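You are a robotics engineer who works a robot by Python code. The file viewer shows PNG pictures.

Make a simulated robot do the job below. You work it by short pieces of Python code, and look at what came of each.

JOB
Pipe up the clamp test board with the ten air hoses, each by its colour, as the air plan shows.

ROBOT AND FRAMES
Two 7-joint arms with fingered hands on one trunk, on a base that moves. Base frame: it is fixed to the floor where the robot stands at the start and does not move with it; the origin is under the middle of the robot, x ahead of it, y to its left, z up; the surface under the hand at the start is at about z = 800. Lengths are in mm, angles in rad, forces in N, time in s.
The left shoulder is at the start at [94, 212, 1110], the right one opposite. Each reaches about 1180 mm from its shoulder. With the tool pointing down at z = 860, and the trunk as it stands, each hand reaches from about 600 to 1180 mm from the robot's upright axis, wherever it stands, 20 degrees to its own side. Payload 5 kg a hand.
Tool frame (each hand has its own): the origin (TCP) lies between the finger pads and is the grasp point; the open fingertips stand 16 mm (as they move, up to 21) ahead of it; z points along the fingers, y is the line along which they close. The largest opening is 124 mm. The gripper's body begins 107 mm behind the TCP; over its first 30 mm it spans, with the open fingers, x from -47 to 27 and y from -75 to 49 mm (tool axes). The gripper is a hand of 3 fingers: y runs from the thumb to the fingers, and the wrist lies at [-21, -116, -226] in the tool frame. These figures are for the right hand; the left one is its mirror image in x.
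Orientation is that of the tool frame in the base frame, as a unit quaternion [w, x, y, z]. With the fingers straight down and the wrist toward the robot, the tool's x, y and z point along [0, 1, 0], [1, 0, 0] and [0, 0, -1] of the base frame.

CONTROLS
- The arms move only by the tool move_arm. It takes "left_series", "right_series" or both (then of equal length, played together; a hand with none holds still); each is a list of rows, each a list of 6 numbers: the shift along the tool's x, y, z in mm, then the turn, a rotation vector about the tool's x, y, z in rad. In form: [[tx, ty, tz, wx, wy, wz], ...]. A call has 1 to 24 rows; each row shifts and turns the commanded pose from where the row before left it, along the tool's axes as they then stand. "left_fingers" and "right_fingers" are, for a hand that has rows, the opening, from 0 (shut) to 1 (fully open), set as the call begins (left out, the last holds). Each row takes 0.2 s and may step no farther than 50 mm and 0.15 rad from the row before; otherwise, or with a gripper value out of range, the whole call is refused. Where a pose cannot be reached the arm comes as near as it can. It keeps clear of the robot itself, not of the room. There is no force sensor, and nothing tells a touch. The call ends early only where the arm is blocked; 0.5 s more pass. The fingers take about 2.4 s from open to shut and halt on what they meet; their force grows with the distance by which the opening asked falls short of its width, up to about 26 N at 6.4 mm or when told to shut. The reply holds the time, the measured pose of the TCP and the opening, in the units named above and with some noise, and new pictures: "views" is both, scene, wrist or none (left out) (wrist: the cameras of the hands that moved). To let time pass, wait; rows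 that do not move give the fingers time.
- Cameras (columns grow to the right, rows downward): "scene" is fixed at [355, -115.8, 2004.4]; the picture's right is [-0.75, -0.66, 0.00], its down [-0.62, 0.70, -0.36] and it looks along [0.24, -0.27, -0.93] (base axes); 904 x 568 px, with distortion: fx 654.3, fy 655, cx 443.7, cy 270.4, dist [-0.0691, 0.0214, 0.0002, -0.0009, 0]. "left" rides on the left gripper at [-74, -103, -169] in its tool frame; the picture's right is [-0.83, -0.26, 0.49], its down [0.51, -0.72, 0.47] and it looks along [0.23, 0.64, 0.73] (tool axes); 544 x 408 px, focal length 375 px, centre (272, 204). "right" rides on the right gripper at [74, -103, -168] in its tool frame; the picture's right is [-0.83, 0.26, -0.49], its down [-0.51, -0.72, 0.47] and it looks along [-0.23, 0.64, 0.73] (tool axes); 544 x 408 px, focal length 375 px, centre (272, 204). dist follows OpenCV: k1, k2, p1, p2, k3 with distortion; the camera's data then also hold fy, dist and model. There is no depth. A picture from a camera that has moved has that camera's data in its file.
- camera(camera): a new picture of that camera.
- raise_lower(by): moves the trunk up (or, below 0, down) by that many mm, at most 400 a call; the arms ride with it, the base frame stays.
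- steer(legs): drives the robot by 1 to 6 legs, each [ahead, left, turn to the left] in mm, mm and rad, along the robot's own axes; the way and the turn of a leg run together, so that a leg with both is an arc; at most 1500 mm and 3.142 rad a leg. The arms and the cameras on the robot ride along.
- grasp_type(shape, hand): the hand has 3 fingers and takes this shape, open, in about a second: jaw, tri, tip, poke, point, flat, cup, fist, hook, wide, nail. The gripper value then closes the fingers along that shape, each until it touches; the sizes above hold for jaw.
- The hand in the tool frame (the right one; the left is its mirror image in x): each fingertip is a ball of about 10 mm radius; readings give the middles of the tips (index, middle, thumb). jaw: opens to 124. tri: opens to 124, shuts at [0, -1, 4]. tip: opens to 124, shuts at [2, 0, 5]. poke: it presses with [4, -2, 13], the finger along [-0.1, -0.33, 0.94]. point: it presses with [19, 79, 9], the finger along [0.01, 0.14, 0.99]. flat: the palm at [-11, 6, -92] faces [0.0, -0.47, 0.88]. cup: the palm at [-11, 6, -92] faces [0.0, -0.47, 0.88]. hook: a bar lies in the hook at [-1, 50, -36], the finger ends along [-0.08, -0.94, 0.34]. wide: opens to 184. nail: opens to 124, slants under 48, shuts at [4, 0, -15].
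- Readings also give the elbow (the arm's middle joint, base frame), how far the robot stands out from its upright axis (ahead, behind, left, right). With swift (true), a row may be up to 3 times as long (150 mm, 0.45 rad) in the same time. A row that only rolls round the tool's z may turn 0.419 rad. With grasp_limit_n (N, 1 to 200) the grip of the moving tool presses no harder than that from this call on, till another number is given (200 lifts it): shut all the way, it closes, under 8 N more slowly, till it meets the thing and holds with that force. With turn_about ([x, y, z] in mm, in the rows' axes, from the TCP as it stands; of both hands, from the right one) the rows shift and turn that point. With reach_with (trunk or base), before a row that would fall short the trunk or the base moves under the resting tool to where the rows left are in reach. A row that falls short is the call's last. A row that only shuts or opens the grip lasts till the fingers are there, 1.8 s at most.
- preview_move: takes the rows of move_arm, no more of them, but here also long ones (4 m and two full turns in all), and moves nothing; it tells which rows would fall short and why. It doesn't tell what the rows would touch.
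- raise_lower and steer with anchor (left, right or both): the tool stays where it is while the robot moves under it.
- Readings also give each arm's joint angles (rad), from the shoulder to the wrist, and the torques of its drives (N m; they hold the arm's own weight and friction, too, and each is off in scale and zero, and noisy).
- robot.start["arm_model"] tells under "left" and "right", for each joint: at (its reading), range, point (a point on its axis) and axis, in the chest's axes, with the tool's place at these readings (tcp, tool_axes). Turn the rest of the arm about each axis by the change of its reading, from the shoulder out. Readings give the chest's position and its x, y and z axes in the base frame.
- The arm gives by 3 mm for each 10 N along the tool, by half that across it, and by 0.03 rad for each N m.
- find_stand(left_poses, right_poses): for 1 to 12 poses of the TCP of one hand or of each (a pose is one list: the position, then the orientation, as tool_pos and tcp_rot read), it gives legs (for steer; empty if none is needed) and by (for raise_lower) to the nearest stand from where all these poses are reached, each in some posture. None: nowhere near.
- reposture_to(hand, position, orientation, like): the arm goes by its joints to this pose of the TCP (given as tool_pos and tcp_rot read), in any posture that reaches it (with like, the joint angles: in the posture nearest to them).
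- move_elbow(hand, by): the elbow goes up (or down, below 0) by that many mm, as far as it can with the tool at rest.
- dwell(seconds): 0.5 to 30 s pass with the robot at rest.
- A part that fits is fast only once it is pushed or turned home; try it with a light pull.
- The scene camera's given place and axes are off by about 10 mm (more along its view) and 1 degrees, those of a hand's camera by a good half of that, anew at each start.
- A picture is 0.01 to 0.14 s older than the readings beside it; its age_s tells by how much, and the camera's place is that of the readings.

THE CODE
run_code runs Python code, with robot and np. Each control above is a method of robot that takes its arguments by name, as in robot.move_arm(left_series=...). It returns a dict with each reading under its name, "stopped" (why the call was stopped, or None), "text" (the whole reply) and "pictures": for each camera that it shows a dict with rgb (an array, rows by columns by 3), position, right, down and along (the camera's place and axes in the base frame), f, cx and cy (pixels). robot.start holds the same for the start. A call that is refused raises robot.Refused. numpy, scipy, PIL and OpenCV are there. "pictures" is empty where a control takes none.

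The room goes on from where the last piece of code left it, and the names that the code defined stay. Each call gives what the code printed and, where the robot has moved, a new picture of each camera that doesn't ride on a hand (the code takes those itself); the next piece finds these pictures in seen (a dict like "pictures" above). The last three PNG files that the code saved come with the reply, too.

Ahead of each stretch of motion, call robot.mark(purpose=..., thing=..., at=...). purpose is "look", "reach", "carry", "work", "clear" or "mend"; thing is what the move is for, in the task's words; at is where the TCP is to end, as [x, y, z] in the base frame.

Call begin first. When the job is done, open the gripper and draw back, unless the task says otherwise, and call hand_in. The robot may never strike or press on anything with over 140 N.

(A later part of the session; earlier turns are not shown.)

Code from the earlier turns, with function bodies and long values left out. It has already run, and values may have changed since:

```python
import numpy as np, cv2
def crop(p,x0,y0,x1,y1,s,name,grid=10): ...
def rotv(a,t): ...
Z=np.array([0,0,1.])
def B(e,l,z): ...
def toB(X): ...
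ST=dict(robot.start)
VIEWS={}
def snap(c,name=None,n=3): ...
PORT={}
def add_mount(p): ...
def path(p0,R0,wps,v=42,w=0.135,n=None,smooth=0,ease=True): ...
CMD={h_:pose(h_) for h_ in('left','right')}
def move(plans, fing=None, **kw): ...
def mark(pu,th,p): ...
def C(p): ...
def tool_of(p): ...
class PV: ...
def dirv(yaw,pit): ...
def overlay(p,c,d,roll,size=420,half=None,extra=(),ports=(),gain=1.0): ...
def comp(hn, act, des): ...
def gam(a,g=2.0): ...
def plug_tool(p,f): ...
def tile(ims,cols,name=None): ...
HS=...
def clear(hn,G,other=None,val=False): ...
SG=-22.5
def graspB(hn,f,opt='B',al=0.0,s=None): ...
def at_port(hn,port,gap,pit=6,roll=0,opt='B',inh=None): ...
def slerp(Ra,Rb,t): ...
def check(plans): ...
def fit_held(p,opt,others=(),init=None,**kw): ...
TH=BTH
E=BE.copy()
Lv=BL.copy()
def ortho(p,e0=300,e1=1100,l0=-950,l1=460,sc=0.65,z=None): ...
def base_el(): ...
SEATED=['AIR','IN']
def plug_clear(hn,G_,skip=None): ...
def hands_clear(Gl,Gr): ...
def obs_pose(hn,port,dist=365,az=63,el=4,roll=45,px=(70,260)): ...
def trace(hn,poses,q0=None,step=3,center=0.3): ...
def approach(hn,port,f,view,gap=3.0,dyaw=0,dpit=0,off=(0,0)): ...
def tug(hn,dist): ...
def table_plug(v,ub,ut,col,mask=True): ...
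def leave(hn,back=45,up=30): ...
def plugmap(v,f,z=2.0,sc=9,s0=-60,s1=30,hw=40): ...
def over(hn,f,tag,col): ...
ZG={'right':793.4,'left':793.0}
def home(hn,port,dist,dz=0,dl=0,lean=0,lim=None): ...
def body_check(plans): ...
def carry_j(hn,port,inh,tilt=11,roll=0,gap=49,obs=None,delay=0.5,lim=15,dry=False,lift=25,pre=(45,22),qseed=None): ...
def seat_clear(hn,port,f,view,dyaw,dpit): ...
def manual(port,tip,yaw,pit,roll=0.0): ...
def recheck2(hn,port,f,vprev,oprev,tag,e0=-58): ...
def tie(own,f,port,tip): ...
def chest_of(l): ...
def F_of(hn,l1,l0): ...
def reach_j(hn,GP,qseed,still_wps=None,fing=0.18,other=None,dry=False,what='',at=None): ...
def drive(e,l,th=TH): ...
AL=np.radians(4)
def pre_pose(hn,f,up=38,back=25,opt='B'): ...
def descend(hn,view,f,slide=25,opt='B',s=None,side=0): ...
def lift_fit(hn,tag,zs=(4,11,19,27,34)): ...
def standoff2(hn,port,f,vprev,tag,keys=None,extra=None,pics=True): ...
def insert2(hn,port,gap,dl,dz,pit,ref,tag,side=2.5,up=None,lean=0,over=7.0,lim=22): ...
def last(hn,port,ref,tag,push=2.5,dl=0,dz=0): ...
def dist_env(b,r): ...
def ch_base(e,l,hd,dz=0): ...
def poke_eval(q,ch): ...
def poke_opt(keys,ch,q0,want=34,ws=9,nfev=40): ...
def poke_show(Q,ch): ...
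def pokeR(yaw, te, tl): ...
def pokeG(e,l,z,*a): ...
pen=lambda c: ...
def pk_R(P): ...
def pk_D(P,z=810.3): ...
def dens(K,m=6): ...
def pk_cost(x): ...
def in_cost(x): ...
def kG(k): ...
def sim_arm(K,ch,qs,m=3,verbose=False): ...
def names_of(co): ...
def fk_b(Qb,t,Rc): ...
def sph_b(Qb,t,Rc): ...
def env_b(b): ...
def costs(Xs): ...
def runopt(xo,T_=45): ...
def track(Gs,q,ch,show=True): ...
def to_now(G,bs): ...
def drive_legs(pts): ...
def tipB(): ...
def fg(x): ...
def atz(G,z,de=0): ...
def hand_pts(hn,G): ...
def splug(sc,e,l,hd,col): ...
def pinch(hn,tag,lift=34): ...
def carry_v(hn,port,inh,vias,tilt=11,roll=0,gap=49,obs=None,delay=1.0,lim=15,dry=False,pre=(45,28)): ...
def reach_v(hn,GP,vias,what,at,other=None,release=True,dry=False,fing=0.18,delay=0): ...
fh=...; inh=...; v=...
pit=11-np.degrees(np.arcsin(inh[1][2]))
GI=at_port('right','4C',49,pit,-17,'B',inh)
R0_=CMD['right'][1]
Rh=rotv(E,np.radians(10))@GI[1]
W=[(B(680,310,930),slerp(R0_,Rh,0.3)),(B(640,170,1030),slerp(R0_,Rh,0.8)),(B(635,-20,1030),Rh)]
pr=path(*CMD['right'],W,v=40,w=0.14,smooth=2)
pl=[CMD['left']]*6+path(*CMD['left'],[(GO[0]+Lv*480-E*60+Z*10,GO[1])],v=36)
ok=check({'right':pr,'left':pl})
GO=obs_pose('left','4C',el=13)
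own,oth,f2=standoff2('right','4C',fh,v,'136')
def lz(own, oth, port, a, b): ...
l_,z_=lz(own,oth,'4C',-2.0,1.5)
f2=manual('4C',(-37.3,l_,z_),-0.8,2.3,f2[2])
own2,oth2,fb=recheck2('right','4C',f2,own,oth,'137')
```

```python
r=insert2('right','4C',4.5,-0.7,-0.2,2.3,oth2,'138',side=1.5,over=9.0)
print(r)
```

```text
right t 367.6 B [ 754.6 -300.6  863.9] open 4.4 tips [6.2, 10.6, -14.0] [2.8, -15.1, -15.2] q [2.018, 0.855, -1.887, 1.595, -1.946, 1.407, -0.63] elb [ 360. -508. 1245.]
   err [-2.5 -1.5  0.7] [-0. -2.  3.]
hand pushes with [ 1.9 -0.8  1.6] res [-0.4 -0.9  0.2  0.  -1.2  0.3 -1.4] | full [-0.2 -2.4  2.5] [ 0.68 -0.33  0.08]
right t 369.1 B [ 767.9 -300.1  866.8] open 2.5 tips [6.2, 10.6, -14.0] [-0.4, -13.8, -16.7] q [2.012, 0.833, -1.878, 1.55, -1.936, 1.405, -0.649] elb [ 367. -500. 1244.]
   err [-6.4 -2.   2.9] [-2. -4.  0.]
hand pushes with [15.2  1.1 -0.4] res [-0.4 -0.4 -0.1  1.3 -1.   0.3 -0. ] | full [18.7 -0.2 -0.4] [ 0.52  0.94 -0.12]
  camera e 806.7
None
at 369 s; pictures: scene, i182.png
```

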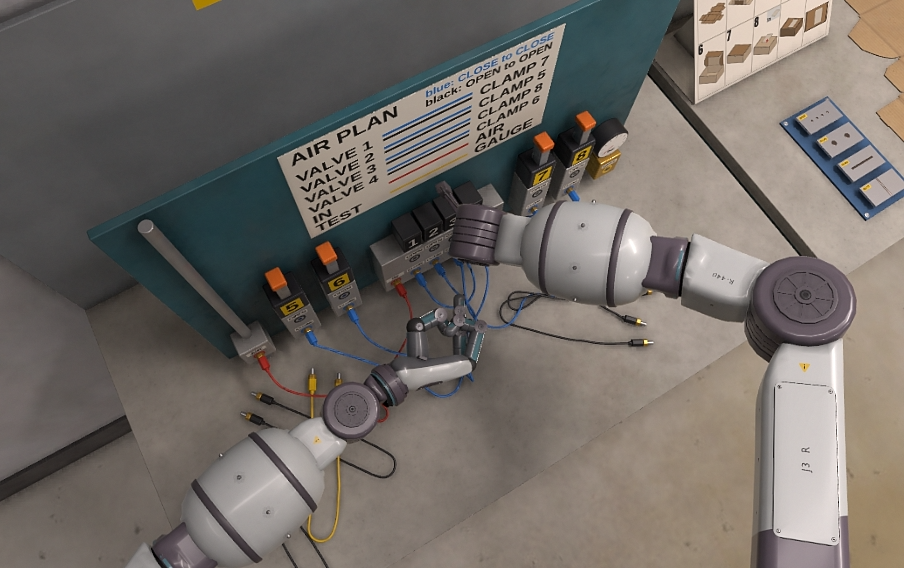

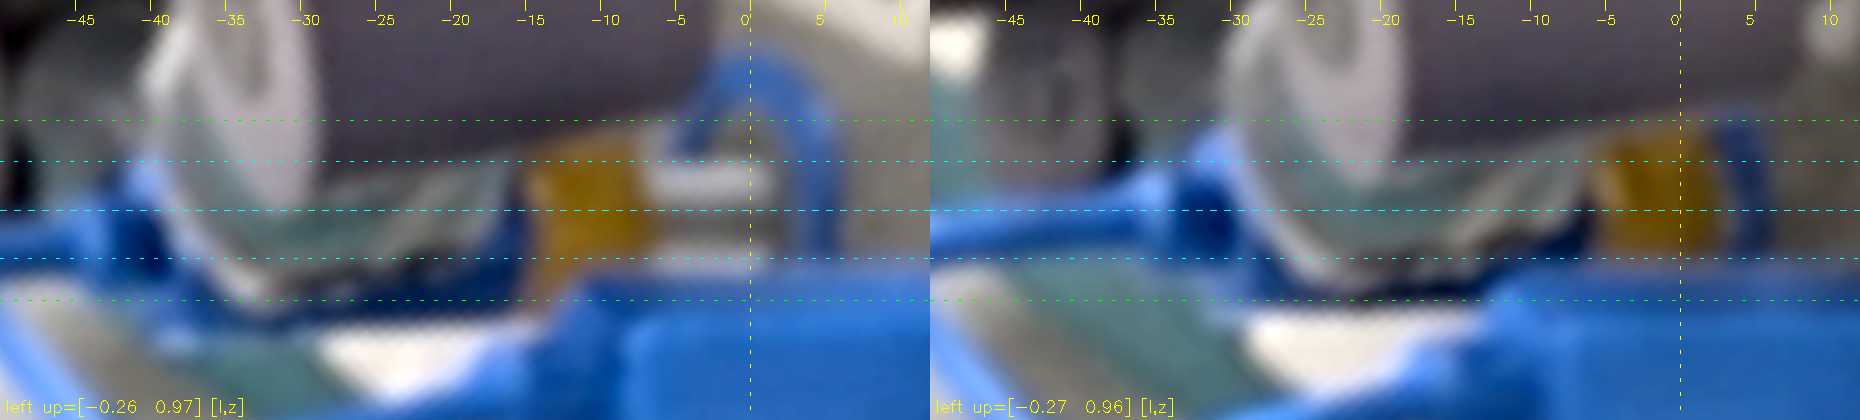

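```python
import inspect
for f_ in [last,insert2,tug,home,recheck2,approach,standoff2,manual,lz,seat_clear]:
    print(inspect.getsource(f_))
```

```text
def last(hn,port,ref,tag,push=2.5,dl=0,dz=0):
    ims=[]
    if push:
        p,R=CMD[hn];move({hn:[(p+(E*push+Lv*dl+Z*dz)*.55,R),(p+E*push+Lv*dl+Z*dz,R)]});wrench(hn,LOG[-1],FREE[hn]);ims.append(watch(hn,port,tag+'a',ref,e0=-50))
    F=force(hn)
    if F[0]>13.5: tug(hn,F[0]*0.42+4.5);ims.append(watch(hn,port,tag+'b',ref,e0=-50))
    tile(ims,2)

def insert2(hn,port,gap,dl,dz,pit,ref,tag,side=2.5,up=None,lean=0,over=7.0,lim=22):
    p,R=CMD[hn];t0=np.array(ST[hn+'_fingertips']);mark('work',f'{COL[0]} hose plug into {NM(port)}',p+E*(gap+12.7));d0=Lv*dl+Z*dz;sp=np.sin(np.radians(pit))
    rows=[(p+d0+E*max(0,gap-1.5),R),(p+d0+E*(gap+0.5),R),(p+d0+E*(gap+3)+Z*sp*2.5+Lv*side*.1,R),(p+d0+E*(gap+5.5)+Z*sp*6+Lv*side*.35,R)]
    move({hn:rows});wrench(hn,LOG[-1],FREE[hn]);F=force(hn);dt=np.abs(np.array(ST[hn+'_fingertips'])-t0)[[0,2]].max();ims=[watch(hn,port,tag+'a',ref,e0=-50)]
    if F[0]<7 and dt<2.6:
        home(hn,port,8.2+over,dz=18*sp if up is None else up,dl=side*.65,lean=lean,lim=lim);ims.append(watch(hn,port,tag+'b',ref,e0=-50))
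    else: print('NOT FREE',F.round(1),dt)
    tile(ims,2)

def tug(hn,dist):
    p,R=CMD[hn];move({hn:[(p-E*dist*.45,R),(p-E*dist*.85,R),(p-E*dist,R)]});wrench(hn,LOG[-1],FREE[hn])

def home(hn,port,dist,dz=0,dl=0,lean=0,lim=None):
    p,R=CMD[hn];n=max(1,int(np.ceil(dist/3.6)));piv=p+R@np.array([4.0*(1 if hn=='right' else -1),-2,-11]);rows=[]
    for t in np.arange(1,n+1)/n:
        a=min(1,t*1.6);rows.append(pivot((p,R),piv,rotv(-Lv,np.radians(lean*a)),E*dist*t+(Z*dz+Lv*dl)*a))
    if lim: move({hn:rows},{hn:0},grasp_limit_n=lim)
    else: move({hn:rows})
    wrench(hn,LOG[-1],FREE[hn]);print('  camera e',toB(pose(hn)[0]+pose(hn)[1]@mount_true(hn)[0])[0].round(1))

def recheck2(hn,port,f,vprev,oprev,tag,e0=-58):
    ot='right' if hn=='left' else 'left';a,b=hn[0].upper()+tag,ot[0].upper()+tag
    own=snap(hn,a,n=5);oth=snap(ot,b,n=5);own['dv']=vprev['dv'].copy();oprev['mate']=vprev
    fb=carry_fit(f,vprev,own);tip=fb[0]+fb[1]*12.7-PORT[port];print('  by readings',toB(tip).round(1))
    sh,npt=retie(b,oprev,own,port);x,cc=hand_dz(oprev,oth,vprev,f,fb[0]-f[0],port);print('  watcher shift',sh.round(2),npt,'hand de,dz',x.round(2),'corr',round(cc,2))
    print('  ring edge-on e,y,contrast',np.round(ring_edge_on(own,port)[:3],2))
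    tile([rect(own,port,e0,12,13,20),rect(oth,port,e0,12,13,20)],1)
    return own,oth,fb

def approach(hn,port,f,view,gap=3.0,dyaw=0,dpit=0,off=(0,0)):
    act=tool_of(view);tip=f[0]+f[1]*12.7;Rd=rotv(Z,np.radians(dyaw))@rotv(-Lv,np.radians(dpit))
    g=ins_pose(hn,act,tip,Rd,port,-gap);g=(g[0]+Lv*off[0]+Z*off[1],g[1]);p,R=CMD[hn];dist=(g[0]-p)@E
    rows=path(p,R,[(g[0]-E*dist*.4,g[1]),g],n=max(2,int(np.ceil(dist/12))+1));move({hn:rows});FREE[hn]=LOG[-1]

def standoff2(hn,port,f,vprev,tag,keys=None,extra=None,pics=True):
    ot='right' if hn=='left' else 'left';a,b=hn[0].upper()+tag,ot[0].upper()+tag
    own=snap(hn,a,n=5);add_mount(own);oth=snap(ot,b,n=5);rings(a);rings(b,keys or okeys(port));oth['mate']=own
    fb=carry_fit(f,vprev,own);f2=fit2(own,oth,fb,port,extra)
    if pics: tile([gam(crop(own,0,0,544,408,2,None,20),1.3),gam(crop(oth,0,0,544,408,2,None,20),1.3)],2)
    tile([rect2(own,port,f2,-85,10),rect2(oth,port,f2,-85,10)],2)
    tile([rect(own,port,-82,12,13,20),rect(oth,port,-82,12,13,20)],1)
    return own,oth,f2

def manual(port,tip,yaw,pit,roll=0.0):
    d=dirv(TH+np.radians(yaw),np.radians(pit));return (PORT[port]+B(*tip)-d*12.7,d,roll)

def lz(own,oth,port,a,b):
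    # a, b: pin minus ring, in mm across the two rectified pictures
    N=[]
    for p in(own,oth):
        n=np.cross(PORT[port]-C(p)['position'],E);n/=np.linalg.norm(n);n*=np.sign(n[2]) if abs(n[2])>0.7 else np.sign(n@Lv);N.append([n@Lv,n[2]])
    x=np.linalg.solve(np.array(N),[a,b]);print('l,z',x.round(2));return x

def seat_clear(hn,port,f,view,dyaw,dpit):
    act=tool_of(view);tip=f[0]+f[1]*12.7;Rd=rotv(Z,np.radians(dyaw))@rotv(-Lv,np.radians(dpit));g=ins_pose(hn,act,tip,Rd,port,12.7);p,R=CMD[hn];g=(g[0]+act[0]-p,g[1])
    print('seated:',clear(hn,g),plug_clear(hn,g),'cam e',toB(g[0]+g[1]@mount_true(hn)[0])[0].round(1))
at 369 s; pictures: none, as the robot has not moved
```

```python
last('right','4C',oth2,'139',push=0)
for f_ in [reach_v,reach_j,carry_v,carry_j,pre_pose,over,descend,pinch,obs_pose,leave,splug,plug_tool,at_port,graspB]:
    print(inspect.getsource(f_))
```

```text
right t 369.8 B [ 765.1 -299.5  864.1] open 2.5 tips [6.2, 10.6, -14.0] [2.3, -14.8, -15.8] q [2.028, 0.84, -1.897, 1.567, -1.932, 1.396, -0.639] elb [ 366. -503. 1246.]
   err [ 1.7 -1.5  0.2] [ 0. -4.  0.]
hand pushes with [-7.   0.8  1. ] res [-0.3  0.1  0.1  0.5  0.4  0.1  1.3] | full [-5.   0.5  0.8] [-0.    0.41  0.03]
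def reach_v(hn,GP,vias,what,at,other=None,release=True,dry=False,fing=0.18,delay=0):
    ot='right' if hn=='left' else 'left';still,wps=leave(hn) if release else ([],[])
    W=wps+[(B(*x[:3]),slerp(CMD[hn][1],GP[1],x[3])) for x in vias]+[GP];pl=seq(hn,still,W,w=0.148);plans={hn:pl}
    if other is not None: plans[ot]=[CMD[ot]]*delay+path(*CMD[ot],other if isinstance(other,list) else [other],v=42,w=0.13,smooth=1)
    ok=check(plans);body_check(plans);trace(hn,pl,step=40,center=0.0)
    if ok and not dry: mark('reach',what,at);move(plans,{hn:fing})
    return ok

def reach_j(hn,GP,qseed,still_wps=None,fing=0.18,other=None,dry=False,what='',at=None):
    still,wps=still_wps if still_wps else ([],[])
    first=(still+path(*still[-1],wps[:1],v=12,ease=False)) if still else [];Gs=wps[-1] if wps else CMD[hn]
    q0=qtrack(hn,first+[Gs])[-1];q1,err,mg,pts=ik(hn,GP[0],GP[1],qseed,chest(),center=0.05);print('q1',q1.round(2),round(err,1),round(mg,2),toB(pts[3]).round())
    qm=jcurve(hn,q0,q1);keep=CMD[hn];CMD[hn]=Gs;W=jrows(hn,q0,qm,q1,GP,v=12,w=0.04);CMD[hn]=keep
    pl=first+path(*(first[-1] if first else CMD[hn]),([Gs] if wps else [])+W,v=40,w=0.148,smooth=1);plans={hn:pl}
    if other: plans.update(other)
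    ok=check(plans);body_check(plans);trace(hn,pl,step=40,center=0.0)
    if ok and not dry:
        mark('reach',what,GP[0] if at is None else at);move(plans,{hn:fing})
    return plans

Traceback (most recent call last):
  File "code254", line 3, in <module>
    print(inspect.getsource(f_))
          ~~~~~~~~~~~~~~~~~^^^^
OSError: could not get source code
at 370 s; pictures: scene, i183.png
```

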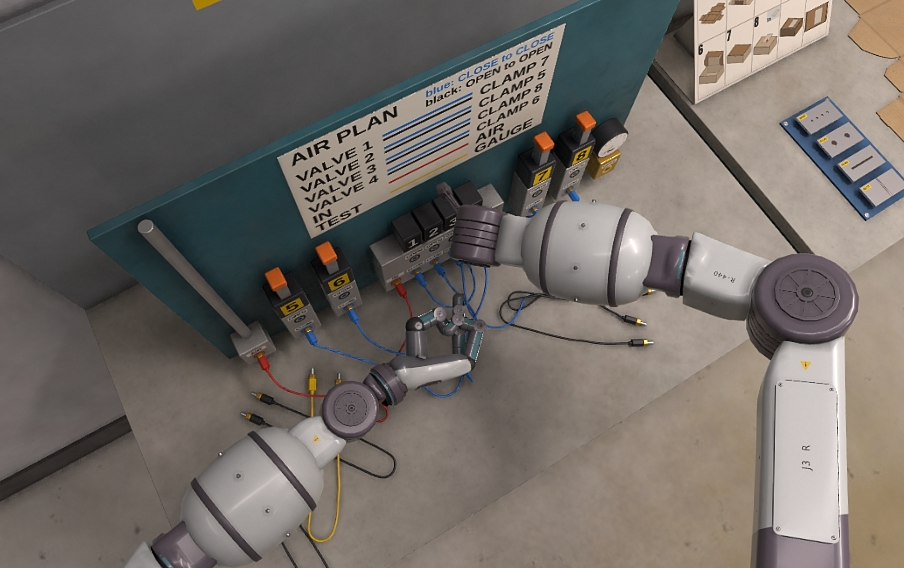

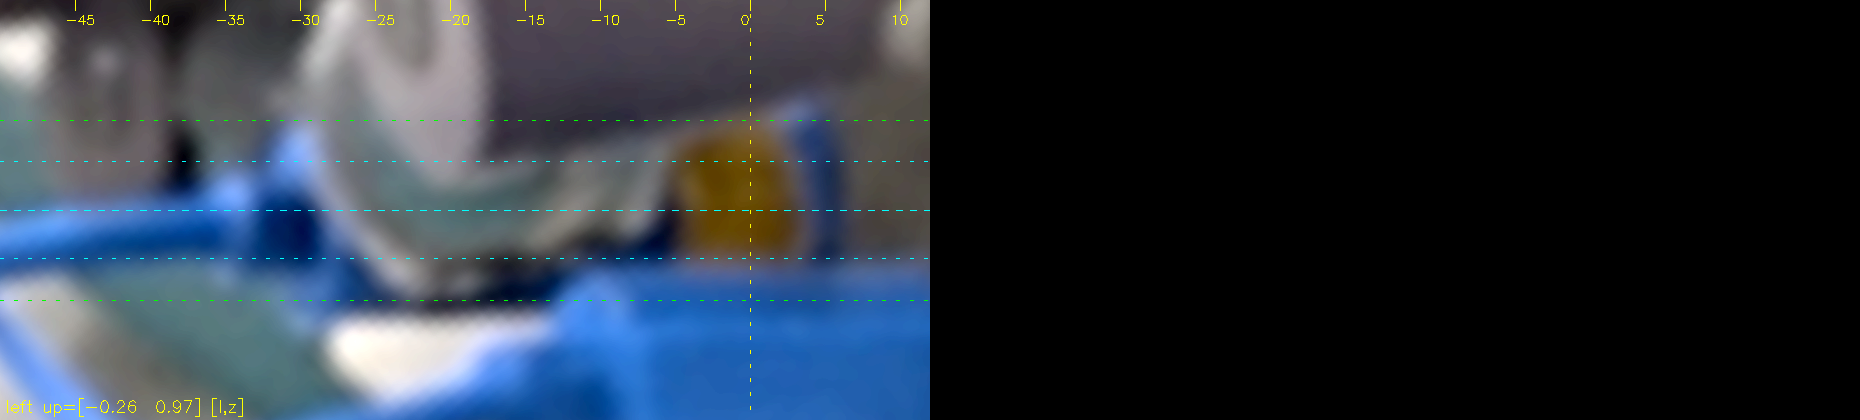

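```python
SEATED.append('4C');print(SEATED)
```

```text
['AIR', 'IN', '1C', '7C', '2C', '5C', '3C', '8C', '6C', '4C']
(hn, port, inh, vias, tilt=11, roll=0, gap=49, obs=None, delay=1.0, lim=15, dry=False, pre=(45, 28))
at 370 s; pictures: none, as the robot has not moved
```

```python
sc=snap('scene','S140',n=5)
tile([gam(ortho(sc,360,860,-200,400,sc=2.0),1.2)],1)
tile([gam(crop(sc,220,330,460,560,5,None,20),1.2)],1)
print(toB(CMD['left'][0]).round(),toB(CMD['right'][0]).round(),base_el())
```

```text
[ 665. -190. 1000.] [ 763. -298.  864.] [-45.37  41.68]
at 370 s; pictures: i184.png, i185.png
```

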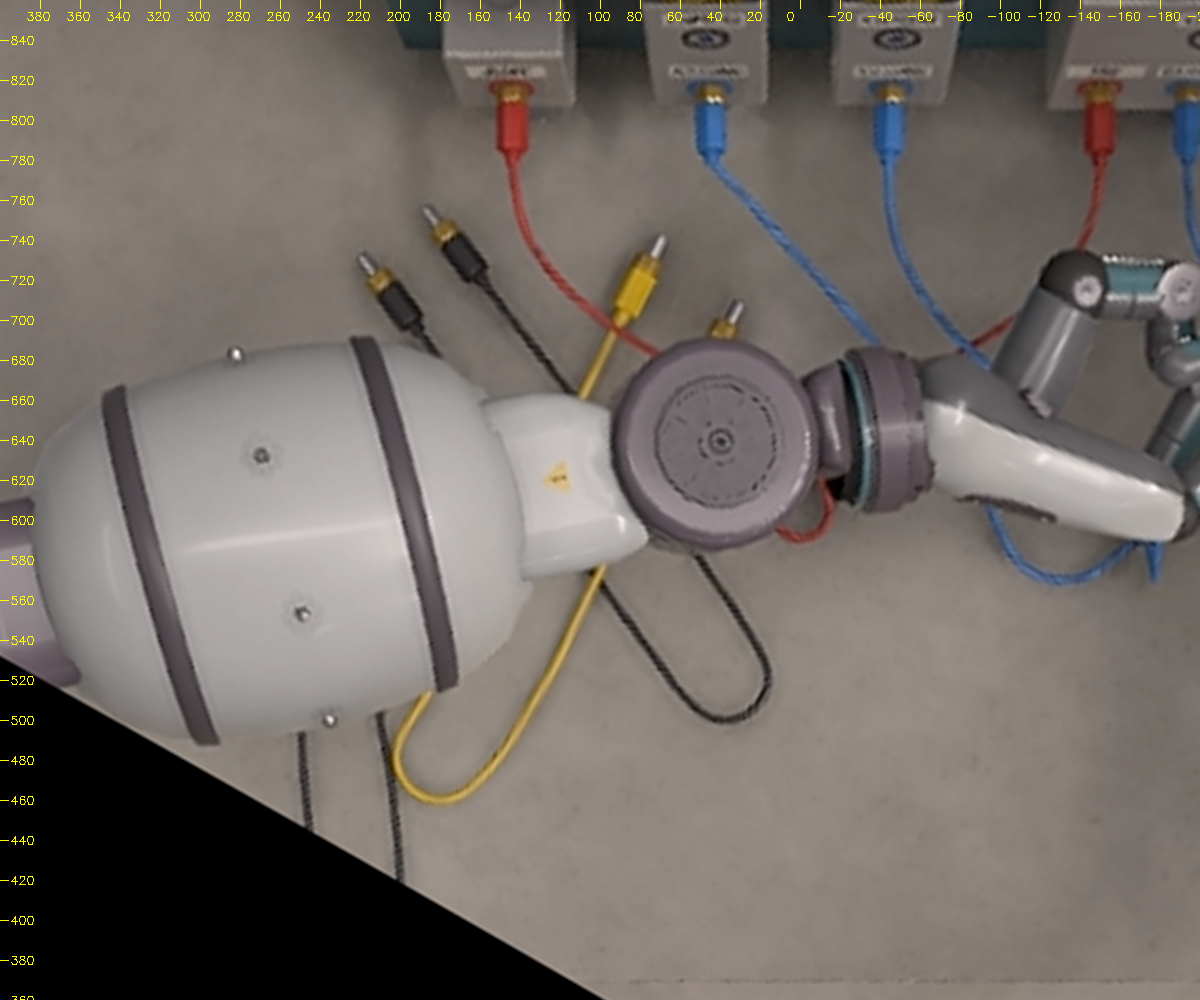

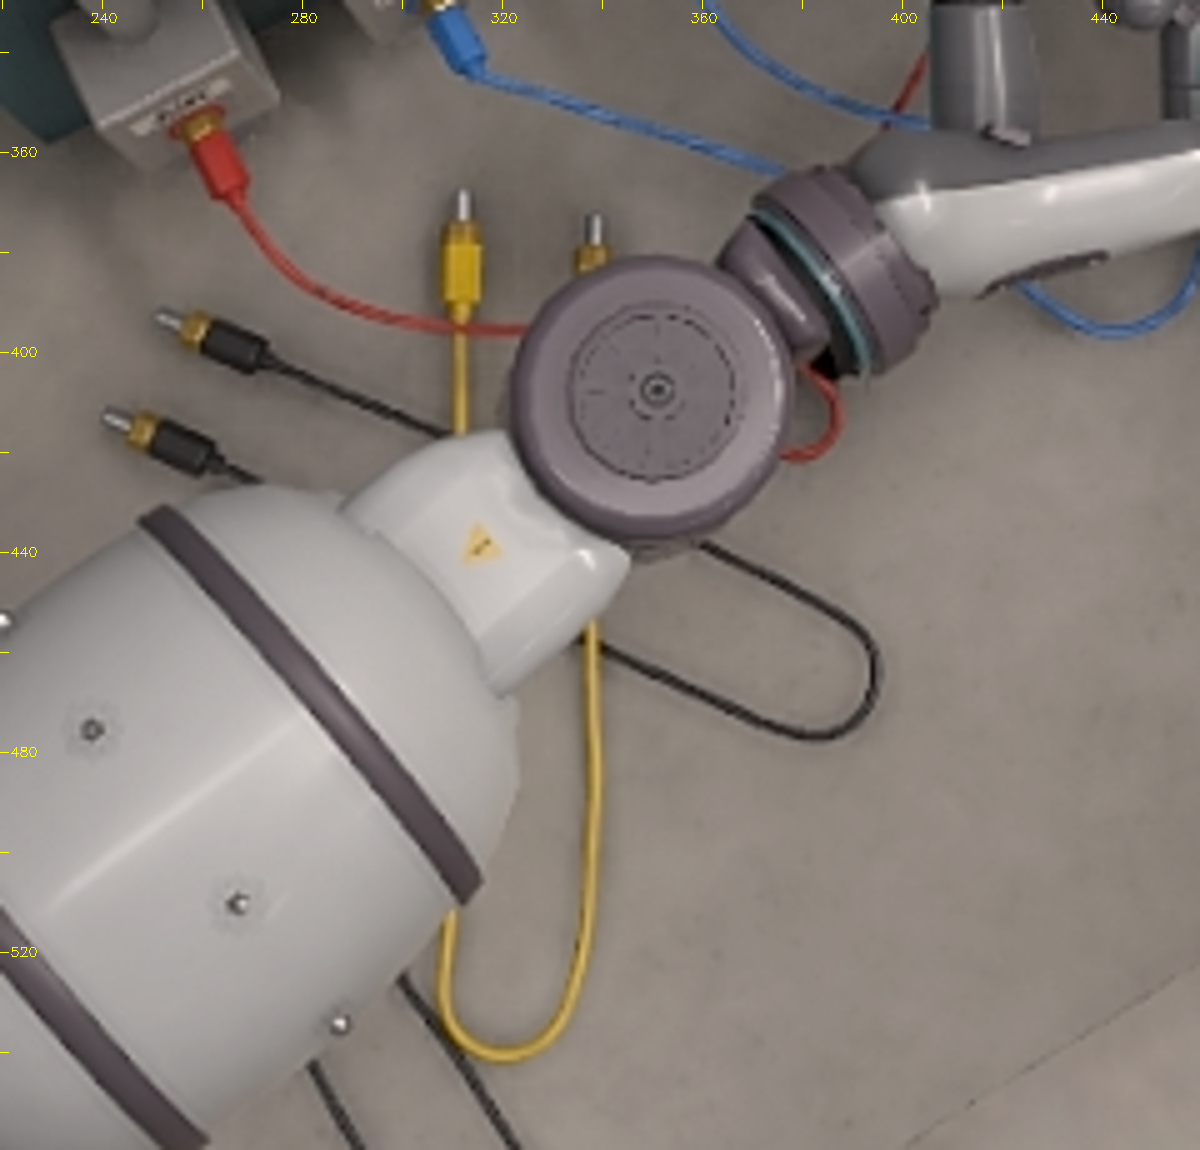

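```python
ims=[]
for k in ['S126','S132','S135']:
    p_=VIEWS[k]; p_=p_[0] if isinstance(p_,tuple) else p_
    ims.append(gam(ortho(p_,560,800,-60,200,sc=2.4),1.2))
tile(ims,3)
print(HS.round(0))
```

```text
[[   5.   15.  -15.   10.]
 [   6.   34.  -23.   11.]
 [   8.   58.  -36.   12.]
 [  11.   50.  -68.   12.]
 [  15.   40.  -98.   13.]
 [ -16.   38.  -32.   11.]
 [ -15.    8.  -35.   10.]
 [ -16.   40.  -65.   12.]
 [ -15.   40.  -98.   13.]
 [ -24.   28. -112.   14.]
 [   3.  -17.  -17.   12.]
 [   3.  -38.  -28.   14.]
 [   3.  -52.  -55.   20.]
 [   3.  -48.  -90.   27.]
 [  -3.   12. -122.   33.]
 [  -8.  -20. -140.   34.]
 [ -14.  -50. -155.   36.]
 [ -21.  -85. -185.   45.]
 [ -21. -116. -226.   60.]
 [  76. -110. -183.   17.]
 [  50. -105. -188.    9.]
 [  25.  -98. -190.    9.]]
at 370 s; pictures: i186.png
```

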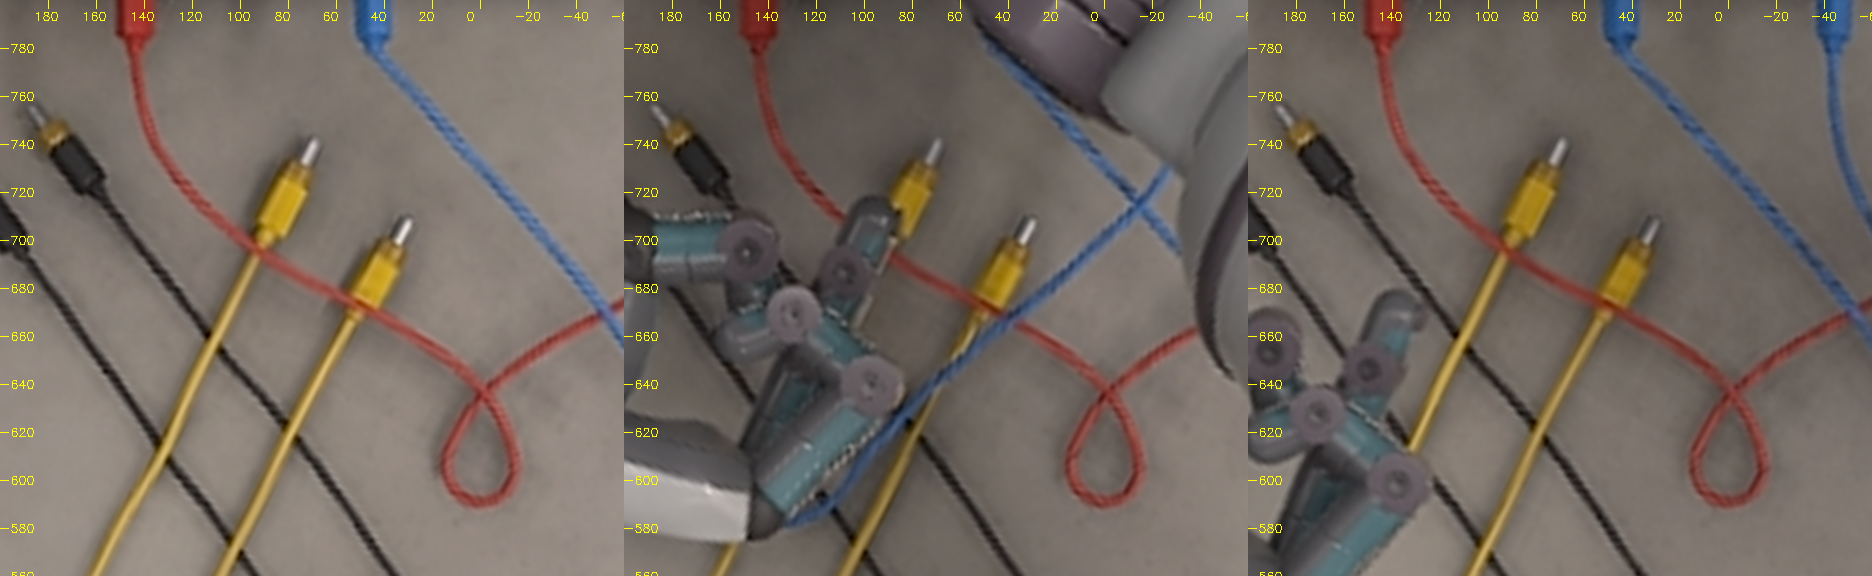

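```python
p_=VIEWS['S135']; p_=p_[0] if isinstance(p_,tuple) else p_
fy2=splug(p_,696,35,-28,'yellow');fy1=splug(p_,728,72,-28,'yellow')
for f in (fy1,fy2): print(toB(f[0]).round(1),np.degrees(np.arctan2(f[1][1],f[1][0])-TH).round(1))
GP=pre_pose('right',fy2,up=48,back=6)
Gg=graspB('right',fy2,'B',al=AL);print(clear('right',Gg),plug_clear('right',Gg),plug_clear('right',GP))
GO=obs_pose('left','TEST',el=13);print(toB(GO[0]).round())
GW=(GO[0]+Lv*560-E*60+Z*10,GO[1])
ok=reach_v('right',GP,[(680,-220,945,0.25),(665,-40,935,0.8)],'yellow hose plug',Gg[0],other=GW,dry=True)
print(ok)
```

```text
fit c [696.8  35.7 806.4] yaw/pitch/roll [-29.8  -0.    1.2]  sd [0.2 0.2 0.1 0.5 0.3 2.4] rms 1.27
fit c [729.   74.3 806.4] yaw/pitch/roll [-26.9   0.    1.8]  sd [0.2 0.2 0.1 0.6 0.3 2.7] rms 1.15
[729.   74.3 806.4] -26.9
[696.8  35.7 806.4] -29.8
board 5.9(#19,box4) table -2(#10) (np.float64(48.5), 'AIR', 13) (np.float64(56.0), 'AIR', 12)
[ 665. -232. 1000.]
right: n 17 board 9@16 table 46@16 | left: n 14 board 111@0 table 141@0 | hands 75@0 | every row is in reach
right arm: board 44@15 table 212 | left arm: board 155@0 table 187 | arms apart 67@0
   0 [ 2.03  0.84 -1.9   1.57 -1.93  1.4  -0.63] err 0.0 mg 0.61 elb [ 369. -503. 1246.] wr [ 704. -250. 1106.]
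   16 [ 1.93  0.14 -1.86  1.3  -1.56  1.91  0.15] err 0.0 mg 0.10 elb [ 499. -204. 1200.] wr [ 695.  170. 1064.]
True
at 370 s; pictures: scene
```

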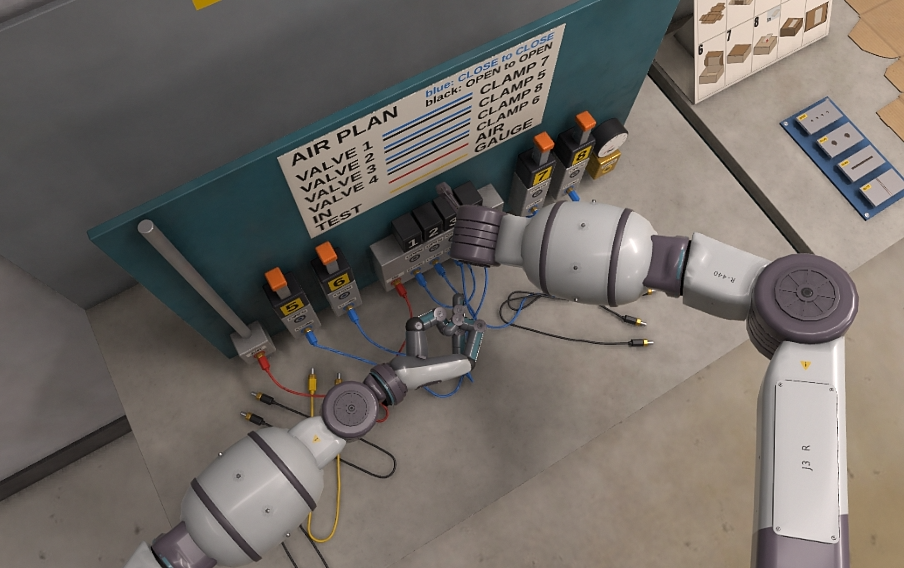

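```python
def yawed(f,deg):
    pc=f[0]+f[1]*SG;d=rotv(Z,np.radians(deg))@f[1];return (pc-d*SG,d,f[2])
fq=yawed(fy2,5)
GP=pre_pose('right',fq,up=46,back=22)
Gg=graspB('right',fq,'B',al=AL);print(clear('right',Gg),plug_clear('right',Gg),plug_clear('right',GP))
ok=reach_v('right',GP,[(675,-220,945,0.25),(650,-40,935,0.8)],'yellow hose plug',Gg[0],other=GW)
if ok: v,fa=over('right',fy2,'141','yellow')
```

```text
board 7.7(#19,box4) table -2(#10) (np.float64(51.2), 'AIR', 13) (np.float64(69.8), 'AIR', 12)
right: n 17 board 9@0 table 44@16 | left: n 14 board 111@0 table 141@0 | hands 75@0 | every row is in reach
right arm: board 63@1 table 210 | left arm: board 155@0 table 187 | arms apart 67@0
   0 [ 2.03  0.84 -1.9   1.57 -1.93  1.4  -0.63] err 0.0 mg 0.61 elb [ 369. -503. 1246.] wr [ 704. -250. 1106.]
   16 [ 1.93  0.15 -1.86  1.37 -1.59  1.9   0.12] err 0.0 mg 0.11 elb [ 499. -207. 1202.] wr [ 669.  178. 1062.]
right t 373.8 B [654.3  54.2 840.8] open 23.0 tips [5.2, 20.4, -14.3] [2.2, -22.0, -16.2] q [2.028, 0.112, -2.019, 1.363, -1.464, 1.784, 0.108] elb [ 501. -191. 1248.]
   err [-0.2 -2.7  1.8] [2. 3. 3.]
left t 373.8 B [ 603.   327.  1010.6] open 0.0 tips [-4.7, 1.5, 3.8] [-8.2, -3.9, -49.7] q [1.442, 1.384, -1.335, 1.829, -0.187, 0.939, -0.475] elb [ 129.  719. 1200.]
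   err [-2.3 -1.   0.2] [ 3. -1.  4.]
fit c [697.7  37.3 806.5] yaw/pitch/roll [-28.1   0.   -3.4]  sd [0.1 0.1 0.2 0.3 0.5 0.9] rms 0.75
at 374 s; pictures: scene, i187.png
```

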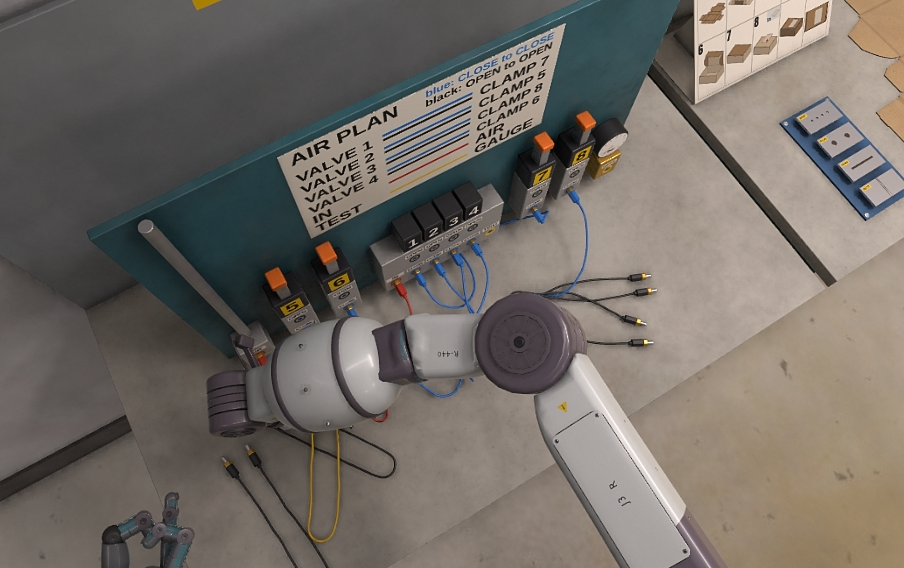

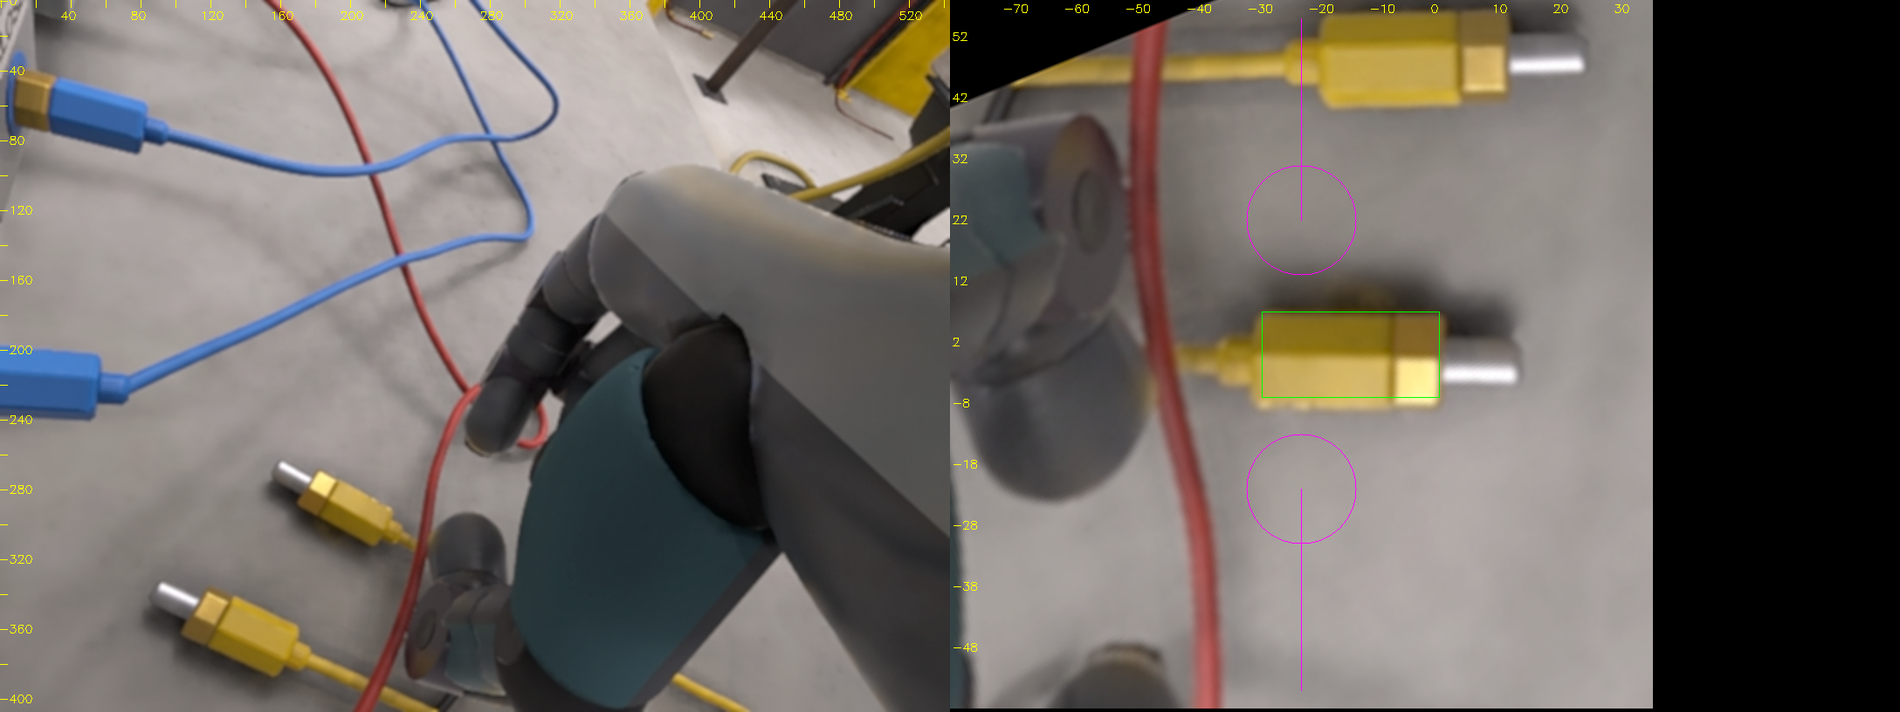

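```python
def descend2(hn,view,f,slide=25,al=None,side=0,pre=True):
    al=AL if al is None else al
    G_=graspB(hn,f,'B',al=al);dz=G_[0][2]-graspB(hn,f,'B')[0][2];g=comp(hn,tool_of(view),G_);dh=dirv(np.arctan2(f[1][1],f[1][0]),0);g=(np.r_[g[0][:2],ZG[hn]+dz]+np.cross(Z,dh)*side,g[1])
    print(clear(hn,g))
    p,R=CMD[hn];a0=np.r_[(g[0]-dh*slide)[:2],p[2]-5];n=max(1,int(round((a0[2]-g[0][2]-9)/16)));a=(g[0]+Z*9-dh*slide,g[1])
    rows=[(a0,g[1])]+path(a0,g[1],[a],n=n,ease=False)
    rows+=[(g[0]+Z*3-dh*slide,g[1]),(g[0]+Z*1.7-dh*slide*.72,g[1]),(g[0]+Z*1.6-dh*slide*.38,g[1]),(g[0]+Z*1.2-dh*2,g[1]),g]
    move({hn:rows});print('  down z',round(ST[hn+'_tool_pos'][2]-dz,1),'dz',round(dz,2));return ST[hn+'_tool_pos'][2]-dz<797.3
def pinch_only(hn):
    move({hn:[CMD[hn]]*8},{hn:0},grasp_limit_n=9);t=ST[hn+'_fingertips'];w=t[0][1]-t[2][1];print('  tips apart',round(w,1));return 25.5<w<32.3
def look_held(hn,tag):
    v=snap(hn,hn[0].upper()+tag,n=5);add_mount(v);fh=fit_held(v,'B')
    tile([gam(crop(v,0,0,544,408,2,None,20),1.2),overlay(v,*fh,size=660,half=40,gain=1.3)],2);return v,fh
fq=yawed(fa,4)
if descend2('right',v,fq,slide=33,al=np.radians(5.5),side=-1.0):
    good=pinch_only('right')
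    if good:
        p,R=CMD['right'];dh=dirv(np.arctan2(fq[1][1],fq[1][0]),0)
        mark('carry','yellow hose plug to TEST',PORT['TEST']-E*20)
        move({'right':[(p+Z*4-dh*2,R),(p+Z*7-dh*14,R),(p+Z*8-dh*32,R),(p+Z*12-dh*50,R),(p+Z*22-dh*61,R),(p+Z*34-dh*66,R)]})
v,fh=look_held('right','142');inh=plug_tool(v,fh);print(np.round(inh[0],1),np.round(inh[1],3))
```

```text
board 12.5(#19,box4) table -2(#10)
right t 375.7 B [673.6  47.7 794.6] open 23.0 tips [5.2, 20.4, -14.3] [3.1, -21.9, -16.4] q [1.984, 0.08, -2.068, 1.278, -1.511, 1.733, 0.07] elb [ 499. -178. 1221.]
   err [-1.  -2.1  1.5] [2. 3. 5.]
  down z 794.9 dz -0.31
right t 377.9 B [673.5  47.8 794.4] open 0.0 tips [5.9, 6.8, -14.5] [3.4, -12.6, -17.2] q [1.983, 0.079, -2.068, 1.278, -1.513, 1.733, 0.072] elb [ 499. -177. 1222.]
   err [-1.  -2.   1.3] [0. 3. 3.]
  tips apart 19.4
fit c [703.4  36.2 801.6] yaw/pitch/roll [-30.1 -12.6  37.8]  sd [0.6 0.3 1.  1.  1.4 1.6] rms 1.23
  tool: c [32.5 -0.5 -4.2] d [0.94 0.1  0.31] | index [-10.1   1.7 -27.6] thumb [  8.9   3.1 -32.8]
[32.5 -0.5 -4.2] [0.94 0.1  0.31]
at 378 s; pictures: scene, i188.png
```

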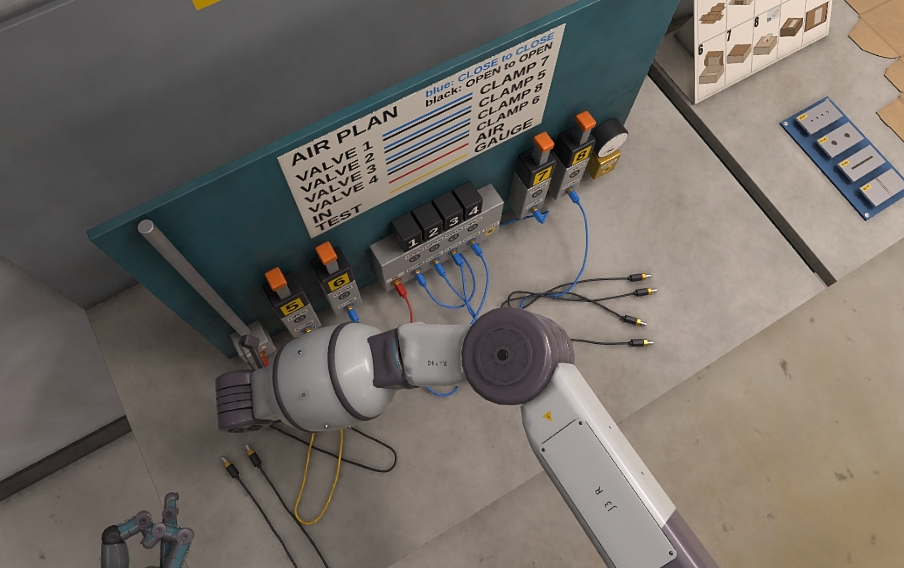

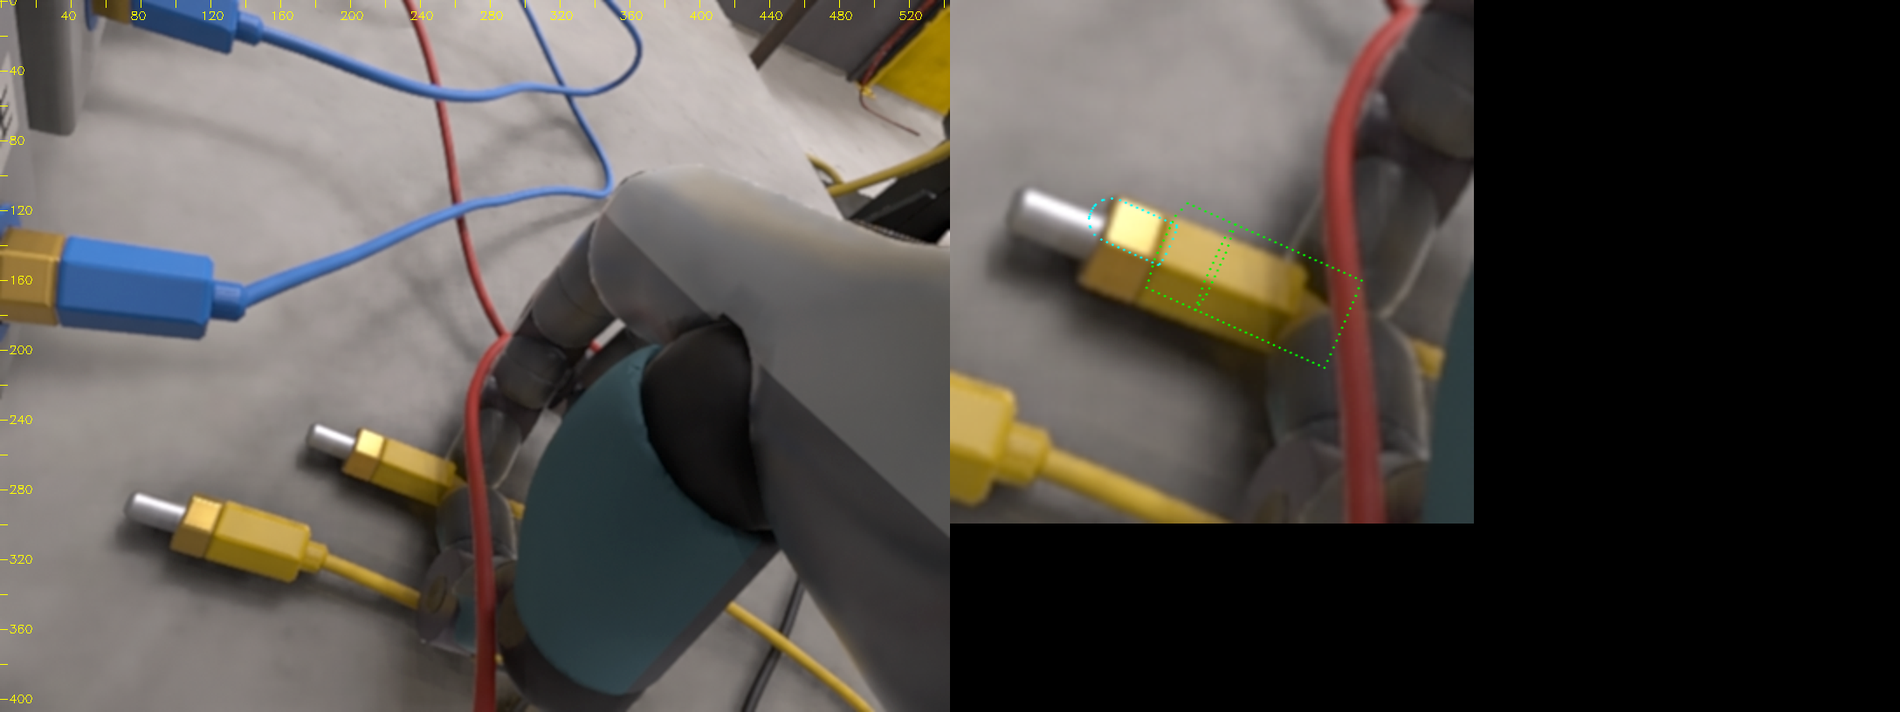

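```python
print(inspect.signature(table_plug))
fb2=table_plug(v,(238,272),(181,249),'yellow')
fb1=table_plug(v,(156,317),(76,292),'yellow')
tile([plugmap(v,fb2,4.0,sc=7,s0=-80,s1=45,hw=70),overlay(v,*fb2,size=660,half=40,gain=1.3)],2)
for al in (5.5,8,10,12):
  for yw in (0,4,8):
    print(al,yw,clear('right',graspB('right',yawed(fb2,yw),'B',al=np.radians(al))))
print(plug_tool(v,fb2))
```

```text
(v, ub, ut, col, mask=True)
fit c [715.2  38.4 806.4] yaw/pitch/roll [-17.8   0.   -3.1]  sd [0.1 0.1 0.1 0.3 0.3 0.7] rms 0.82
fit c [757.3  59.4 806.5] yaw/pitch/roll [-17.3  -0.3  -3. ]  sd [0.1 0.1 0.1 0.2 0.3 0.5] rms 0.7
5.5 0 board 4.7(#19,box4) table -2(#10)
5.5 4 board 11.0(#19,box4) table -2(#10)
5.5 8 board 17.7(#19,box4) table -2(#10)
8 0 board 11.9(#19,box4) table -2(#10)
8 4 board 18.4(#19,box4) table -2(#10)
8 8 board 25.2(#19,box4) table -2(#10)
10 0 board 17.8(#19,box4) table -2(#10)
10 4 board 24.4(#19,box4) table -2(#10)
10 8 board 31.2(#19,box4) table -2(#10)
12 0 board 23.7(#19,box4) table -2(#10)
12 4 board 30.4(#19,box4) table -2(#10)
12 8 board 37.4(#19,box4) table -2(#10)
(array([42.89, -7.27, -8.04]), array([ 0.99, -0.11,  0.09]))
at 378 s; pictures: i189.png
```

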